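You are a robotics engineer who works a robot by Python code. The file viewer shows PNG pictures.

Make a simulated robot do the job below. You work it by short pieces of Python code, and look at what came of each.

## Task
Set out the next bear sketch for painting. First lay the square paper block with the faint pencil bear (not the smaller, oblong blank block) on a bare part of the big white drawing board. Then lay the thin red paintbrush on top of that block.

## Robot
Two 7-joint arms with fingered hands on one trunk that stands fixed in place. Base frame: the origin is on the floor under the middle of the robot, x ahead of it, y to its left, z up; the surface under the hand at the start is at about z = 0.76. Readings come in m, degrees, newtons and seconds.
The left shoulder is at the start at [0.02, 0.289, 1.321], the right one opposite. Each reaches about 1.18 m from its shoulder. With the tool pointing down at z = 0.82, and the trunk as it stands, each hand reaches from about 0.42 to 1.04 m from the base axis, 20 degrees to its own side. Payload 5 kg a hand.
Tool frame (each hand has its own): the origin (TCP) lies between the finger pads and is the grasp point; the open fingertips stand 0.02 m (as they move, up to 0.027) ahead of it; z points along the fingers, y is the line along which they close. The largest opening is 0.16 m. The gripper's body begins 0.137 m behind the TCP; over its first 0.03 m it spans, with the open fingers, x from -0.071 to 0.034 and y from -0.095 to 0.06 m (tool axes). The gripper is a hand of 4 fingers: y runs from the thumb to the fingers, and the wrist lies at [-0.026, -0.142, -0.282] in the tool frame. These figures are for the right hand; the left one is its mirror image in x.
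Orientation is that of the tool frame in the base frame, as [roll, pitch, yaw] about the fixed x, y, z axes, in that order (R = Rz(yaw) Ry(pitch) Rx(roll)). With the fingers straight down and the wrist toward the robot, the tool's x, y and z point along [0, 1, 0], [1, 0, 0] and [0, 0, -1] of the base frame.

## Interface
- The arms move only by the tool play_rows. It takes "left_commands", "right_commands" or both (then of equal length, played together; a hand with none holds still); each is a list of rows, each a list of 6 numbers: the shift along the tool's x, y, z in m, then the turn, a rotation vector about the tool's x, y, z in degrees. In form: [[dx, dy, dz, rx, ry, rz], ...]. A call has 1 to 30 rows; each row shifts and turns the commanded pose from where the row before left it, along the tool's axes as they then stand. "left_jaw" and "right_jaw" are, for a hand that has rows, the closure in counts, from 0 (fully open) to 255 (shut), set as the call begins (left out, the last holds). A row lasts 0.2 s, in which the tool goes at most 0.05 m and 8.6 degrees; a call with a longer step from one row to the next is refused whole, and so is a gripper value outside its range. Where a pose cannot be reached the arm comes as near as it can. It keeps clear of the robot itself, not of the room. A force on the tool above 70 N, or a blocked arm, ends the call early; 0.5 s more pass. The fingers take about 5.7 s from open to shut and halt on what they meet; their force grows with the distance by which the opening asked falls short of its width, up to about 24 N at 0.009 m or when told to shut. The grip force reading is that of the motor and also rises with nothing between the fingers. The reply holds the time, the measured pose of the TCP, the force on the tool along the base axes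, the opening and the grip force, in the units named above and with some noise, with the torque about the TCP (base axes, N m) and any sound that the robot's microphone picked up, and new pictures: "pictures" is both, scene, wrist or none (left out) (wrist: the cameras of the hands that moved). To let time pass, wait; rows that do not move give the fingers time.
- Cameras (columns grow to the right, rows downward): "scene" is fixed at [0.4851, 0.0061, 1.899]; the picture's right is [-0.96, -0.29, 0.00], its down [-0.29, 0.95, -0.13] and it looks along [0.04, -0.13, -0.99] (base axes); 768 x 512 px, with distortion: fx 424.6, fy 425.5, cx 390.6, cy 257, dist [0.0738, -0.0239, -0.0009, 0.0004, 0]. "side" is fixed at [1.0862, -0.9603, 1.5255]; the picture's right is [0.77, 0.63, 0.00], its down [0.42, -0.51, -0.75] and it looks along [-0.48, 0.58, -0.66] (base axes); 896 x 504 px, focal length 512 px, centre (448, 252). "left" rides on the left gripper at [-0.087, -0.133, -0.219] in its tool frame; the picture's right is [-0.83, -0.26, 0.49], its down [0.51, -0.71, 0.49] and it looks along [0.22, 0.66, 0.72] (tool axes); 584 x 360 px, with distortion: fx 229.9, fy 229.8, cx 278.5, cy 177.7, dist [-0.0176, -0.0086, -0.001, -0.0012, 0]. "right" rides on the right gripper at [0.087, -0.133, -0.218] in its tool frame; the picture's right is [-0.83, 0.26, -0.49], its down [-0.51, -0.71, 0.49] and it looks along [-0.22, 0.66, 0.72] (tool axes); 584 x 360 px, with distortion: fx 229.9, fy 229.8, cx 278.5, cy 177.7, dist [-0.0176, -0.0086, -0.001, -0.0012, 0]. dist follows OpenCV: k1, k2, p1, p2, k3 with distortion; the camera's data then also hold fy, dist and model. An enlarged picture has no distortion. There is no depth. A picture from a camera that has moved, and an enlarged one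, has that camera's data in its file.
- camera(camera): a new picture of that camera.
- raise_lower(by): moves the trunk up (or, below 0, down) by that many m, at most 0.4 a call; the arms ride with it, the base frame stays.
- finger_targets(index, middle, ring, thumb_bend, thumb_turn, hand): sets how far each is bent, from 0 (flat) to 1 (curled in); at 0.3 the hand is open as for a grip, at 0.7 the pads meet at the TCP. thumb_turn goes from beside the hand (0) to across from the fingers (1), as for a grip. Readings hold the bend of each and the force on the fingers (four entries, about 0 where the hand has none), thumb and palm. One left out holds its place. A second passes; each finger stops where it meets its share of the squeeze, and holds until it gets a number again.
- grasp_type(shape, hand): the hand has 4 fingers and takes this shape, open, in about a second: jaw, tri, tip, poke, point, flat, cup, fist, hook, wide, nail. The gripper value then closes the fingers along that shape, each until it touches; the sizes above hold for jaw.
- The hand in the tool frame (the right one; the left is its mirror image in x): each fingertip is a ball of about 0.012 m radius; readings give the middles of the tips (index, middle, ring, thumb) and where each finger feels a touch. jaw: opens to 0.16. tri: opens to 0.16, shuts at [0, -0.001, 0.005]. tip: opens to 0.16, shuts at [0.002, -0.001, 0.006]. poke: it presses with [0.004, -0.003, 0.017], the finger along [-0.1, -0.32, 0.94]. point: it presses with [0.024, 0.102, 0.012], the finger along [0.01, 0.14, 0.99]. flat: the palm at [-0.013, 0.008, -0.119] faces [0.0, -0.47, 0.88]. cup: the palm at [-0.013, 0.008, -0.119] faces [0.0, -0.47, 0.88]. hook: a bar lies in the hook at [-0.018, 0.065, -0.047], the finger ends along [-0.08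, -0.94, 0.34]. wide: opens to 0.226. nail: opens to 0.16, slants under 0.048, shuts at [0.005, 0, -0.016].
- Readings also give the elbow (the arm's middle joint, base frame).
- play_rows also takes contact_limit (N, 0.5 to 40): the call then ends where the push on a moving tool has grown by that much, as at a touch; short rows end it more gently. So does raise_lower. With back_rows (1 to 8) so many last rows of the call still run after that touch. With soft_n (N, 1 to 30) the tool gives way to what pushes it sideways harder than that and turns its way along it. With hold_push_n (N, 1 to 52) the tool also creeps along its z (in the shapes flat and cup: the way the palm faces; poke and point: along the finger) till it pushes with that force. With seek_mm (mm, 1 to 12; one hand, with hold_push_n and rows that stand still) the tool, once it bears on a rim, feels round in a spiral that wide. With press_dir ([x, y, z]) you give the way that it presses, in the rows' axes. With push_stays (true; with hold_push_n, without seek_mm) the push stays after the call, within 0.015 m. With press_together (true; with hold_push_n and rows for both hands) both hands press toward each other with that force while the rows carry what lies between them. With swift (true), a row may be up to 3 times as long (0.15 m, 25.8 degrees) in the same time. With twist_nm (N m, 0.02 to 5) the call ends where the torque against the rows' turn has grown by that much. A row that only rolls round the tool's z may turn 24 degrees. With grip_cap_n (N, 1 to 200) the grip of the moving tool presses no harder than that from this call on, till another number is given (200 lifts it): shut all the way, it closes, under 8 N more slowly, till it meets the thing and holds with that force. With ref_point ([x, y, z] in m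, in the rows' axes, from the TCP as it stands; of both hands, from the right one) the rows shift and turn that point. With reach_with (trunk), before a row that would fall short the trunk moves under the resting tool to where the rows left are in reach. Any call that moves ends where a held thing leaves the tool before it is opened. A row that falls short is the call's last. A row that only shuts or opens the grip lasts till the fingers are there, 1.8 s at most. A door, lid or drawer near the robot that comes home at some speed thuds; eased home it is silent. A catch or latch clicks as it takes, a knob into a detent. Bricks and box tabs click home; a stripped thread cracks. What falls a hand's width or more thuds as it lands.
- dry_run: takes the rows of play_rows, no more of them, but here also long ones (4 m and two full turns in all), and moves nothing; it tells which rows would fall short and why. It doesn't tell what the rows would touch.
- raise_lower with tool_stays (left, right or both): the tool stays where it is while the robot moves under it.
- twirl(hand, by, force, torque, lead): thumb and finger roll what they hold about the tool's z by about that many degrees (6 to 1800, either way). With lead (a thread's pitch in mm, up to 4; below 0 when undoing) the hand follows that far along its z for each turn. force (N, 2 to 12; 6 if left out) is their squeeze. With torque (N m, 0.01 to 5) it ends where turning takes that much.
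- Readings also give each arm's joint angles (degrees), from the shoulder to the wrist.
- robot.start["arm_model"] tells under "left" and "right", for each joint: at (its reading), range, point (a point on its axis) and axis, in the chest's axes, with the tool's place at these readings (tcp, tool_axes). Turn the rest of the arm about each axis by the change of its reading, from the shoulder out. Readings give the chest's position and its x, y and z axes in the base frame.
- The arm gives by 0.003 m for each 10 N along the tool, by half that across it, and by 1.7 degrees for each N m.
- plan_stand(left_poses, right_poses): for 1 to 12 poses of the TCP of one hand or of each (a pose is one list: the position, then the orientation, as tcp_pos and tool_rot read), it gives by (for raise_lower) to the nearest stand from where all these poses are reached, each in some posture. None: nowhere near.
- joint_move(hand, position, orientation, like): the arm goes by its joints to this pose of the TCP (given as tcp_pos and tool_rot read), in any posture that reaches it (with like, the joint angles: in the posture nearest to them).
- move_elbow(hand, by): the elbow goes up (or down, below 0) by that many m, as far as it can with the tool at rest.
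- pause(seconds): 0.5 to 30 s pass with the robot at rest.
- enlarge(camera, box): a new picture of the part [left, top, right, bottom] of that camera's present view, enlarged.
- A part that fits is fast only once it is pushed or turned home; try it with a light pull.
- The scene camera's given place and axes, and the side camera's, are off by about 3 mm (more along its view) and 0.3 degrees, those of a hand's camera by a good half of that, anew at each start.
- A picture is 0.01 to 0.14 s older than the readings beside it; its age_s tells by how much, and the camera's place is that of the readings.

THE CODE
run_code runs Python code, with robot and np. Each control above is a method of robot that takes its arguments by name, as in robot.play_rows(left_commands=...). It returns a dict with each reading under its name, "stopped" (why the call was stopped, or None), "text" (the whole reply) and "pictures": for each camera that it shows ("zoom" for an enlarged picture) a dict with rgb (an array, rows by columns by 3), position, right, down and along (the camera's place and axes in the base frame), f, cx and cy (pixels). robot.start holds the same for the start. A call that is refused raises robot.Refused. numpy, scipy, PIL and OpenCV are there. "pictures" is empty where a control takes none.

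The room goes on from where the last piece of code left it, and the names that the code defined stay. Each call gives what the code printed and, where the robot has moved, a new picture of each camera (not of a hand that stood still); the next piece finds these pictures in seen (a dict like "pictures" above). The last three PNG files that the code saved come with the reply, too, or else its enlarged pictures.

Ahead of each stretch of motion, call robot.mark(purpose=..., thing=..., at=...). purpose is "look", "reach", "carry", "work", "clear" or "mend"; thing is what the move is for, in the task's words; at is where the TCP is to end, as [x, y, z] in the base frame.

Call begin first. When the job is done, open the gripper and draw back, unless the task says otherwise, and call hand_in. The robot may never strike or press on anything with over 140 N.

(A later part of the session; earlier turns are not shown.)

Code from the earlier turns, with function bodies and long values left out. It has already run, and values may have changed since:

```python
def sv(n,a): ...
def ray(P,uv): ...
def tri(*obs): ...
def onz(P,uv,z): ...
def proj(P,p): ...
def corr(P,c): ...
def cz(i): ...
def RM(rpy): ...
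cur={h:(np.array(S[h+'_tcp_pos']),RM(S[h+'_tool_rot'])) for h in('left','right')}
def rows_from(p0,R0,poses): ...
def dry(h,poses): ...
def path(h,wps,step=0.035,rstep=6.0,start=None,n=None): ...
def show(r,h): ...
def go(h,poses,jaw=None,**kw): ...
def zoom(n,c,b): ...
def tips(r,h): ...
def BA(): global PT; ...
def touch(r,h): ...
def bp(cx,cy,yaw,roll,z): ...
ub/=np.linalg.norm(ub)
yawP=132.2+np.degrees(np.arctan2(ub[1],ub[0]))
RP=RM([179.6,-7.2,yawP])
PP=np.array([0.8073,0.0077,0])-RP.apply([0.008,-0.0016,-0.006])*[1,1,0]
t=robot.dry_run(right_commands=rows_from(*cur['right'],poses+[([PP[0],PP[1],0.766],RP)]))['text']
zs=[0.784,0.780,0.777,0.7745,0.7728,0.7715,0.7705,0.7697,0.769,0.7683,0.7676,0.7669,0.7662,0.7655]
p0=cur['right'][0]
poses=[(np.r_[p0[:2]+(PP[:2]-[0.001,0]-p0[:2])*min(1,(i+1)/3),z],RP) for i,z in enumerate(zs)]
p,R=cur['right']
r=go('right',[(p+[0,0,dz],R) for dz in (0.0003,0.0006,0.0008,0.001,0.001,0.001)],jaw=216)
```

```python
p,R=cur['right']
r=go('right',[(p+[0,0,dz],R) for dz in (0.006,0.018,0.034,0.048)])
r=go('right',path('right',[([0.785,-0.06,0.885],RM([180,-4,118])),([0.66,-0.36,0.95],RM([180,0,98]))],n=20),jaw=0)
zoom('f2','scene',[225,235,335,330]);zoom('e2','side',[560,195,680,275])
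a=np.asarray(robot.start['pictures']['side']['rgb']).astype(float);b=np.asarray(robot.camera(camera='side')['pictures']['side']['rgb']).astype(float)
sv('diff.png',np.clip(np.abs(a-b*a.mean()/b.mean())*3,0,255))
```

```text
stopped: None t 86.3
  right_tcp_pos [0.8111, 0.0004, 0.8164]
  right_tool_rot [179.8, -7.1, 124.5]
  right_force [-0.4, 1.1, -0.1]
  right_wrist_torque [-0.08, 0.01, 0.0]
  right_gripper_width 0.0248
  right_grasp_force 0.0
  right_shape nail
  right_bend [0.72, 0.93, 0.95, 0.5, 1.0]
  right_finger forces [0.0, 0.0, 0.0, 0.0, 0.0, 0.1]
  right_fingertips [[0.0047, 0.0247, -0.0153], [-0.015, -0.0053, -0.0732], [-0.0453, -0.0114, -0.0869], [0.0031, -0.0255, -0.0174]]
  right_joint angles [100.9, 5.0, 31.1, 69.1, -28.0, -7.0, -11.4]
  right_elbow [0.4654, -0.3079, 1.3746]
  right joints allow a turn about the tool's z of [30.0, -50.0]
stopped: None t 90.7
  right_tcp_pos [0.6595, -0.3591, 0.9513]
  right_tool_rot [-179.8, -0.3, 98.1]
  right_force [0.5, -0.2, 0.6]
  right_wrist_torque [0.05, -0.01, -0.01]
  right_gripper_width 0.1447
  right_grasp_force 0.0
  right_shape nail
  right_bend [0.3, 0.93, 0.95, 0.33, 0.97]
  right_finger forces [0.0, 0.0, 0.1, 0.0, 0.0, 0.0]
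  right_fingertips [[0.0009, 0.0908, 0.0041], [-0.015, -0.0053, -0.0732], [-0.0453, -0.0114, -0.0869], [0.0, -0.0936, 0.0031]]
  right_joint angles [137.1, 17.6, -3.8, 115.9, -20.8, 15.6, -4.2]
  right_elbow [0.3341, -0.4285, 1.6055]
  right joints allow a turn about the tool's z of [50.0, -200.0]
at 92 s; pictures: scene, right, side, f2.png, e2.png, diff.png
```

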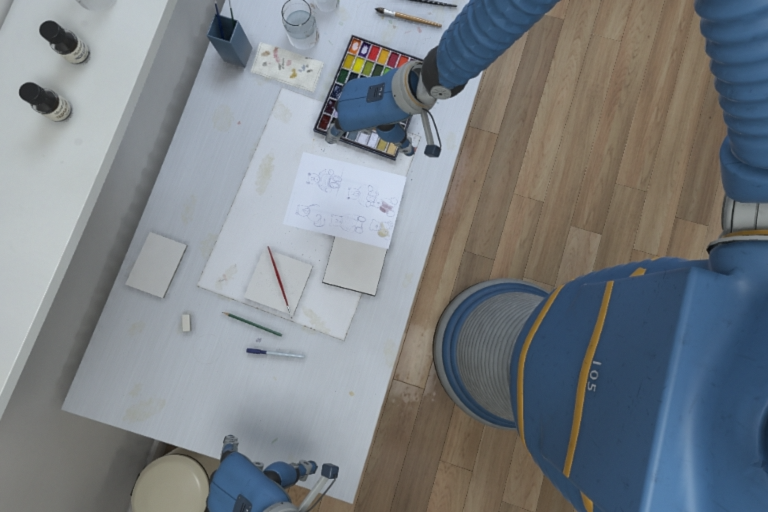

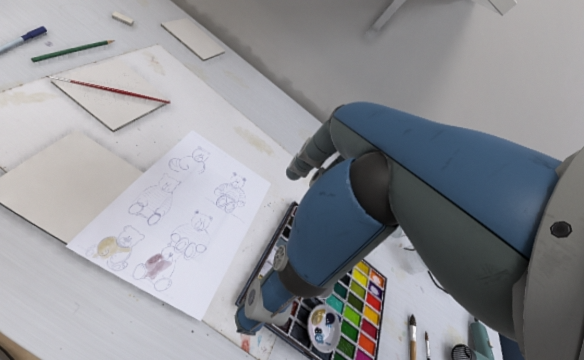

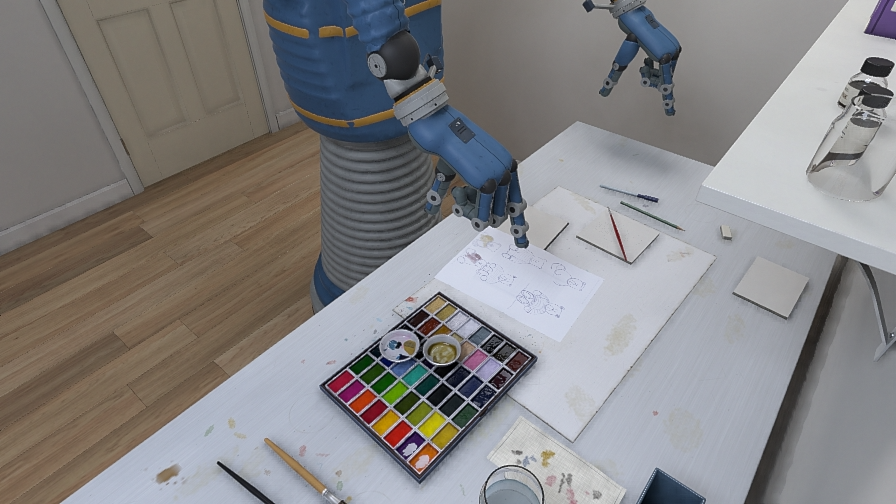

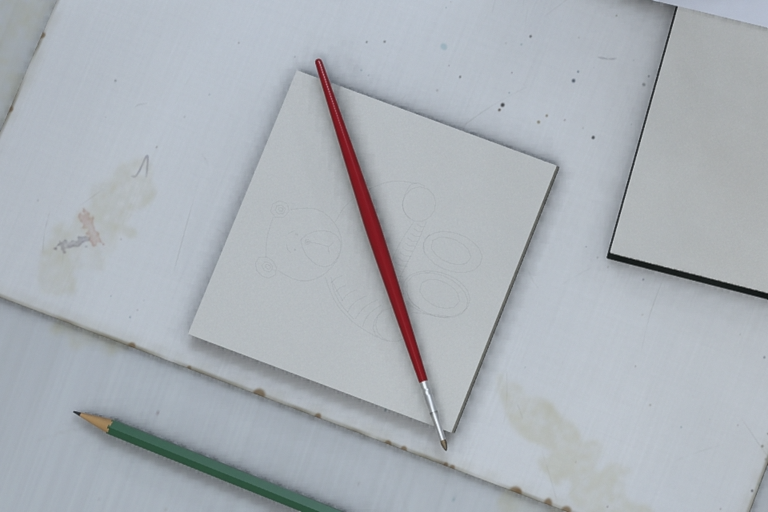

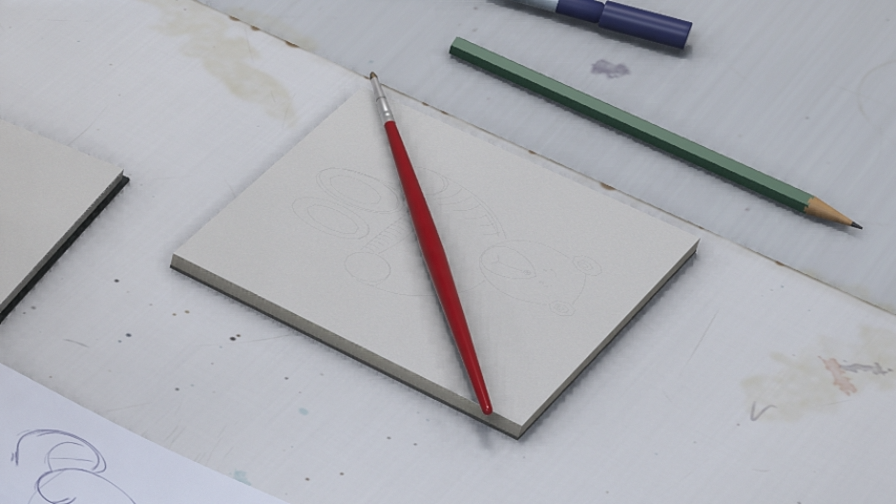

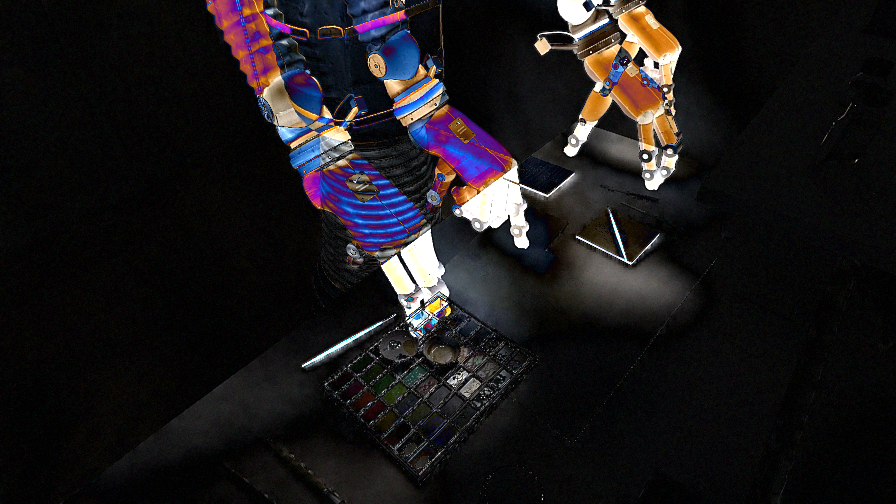

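Request:
hand_in()

```text
Handed in.
```

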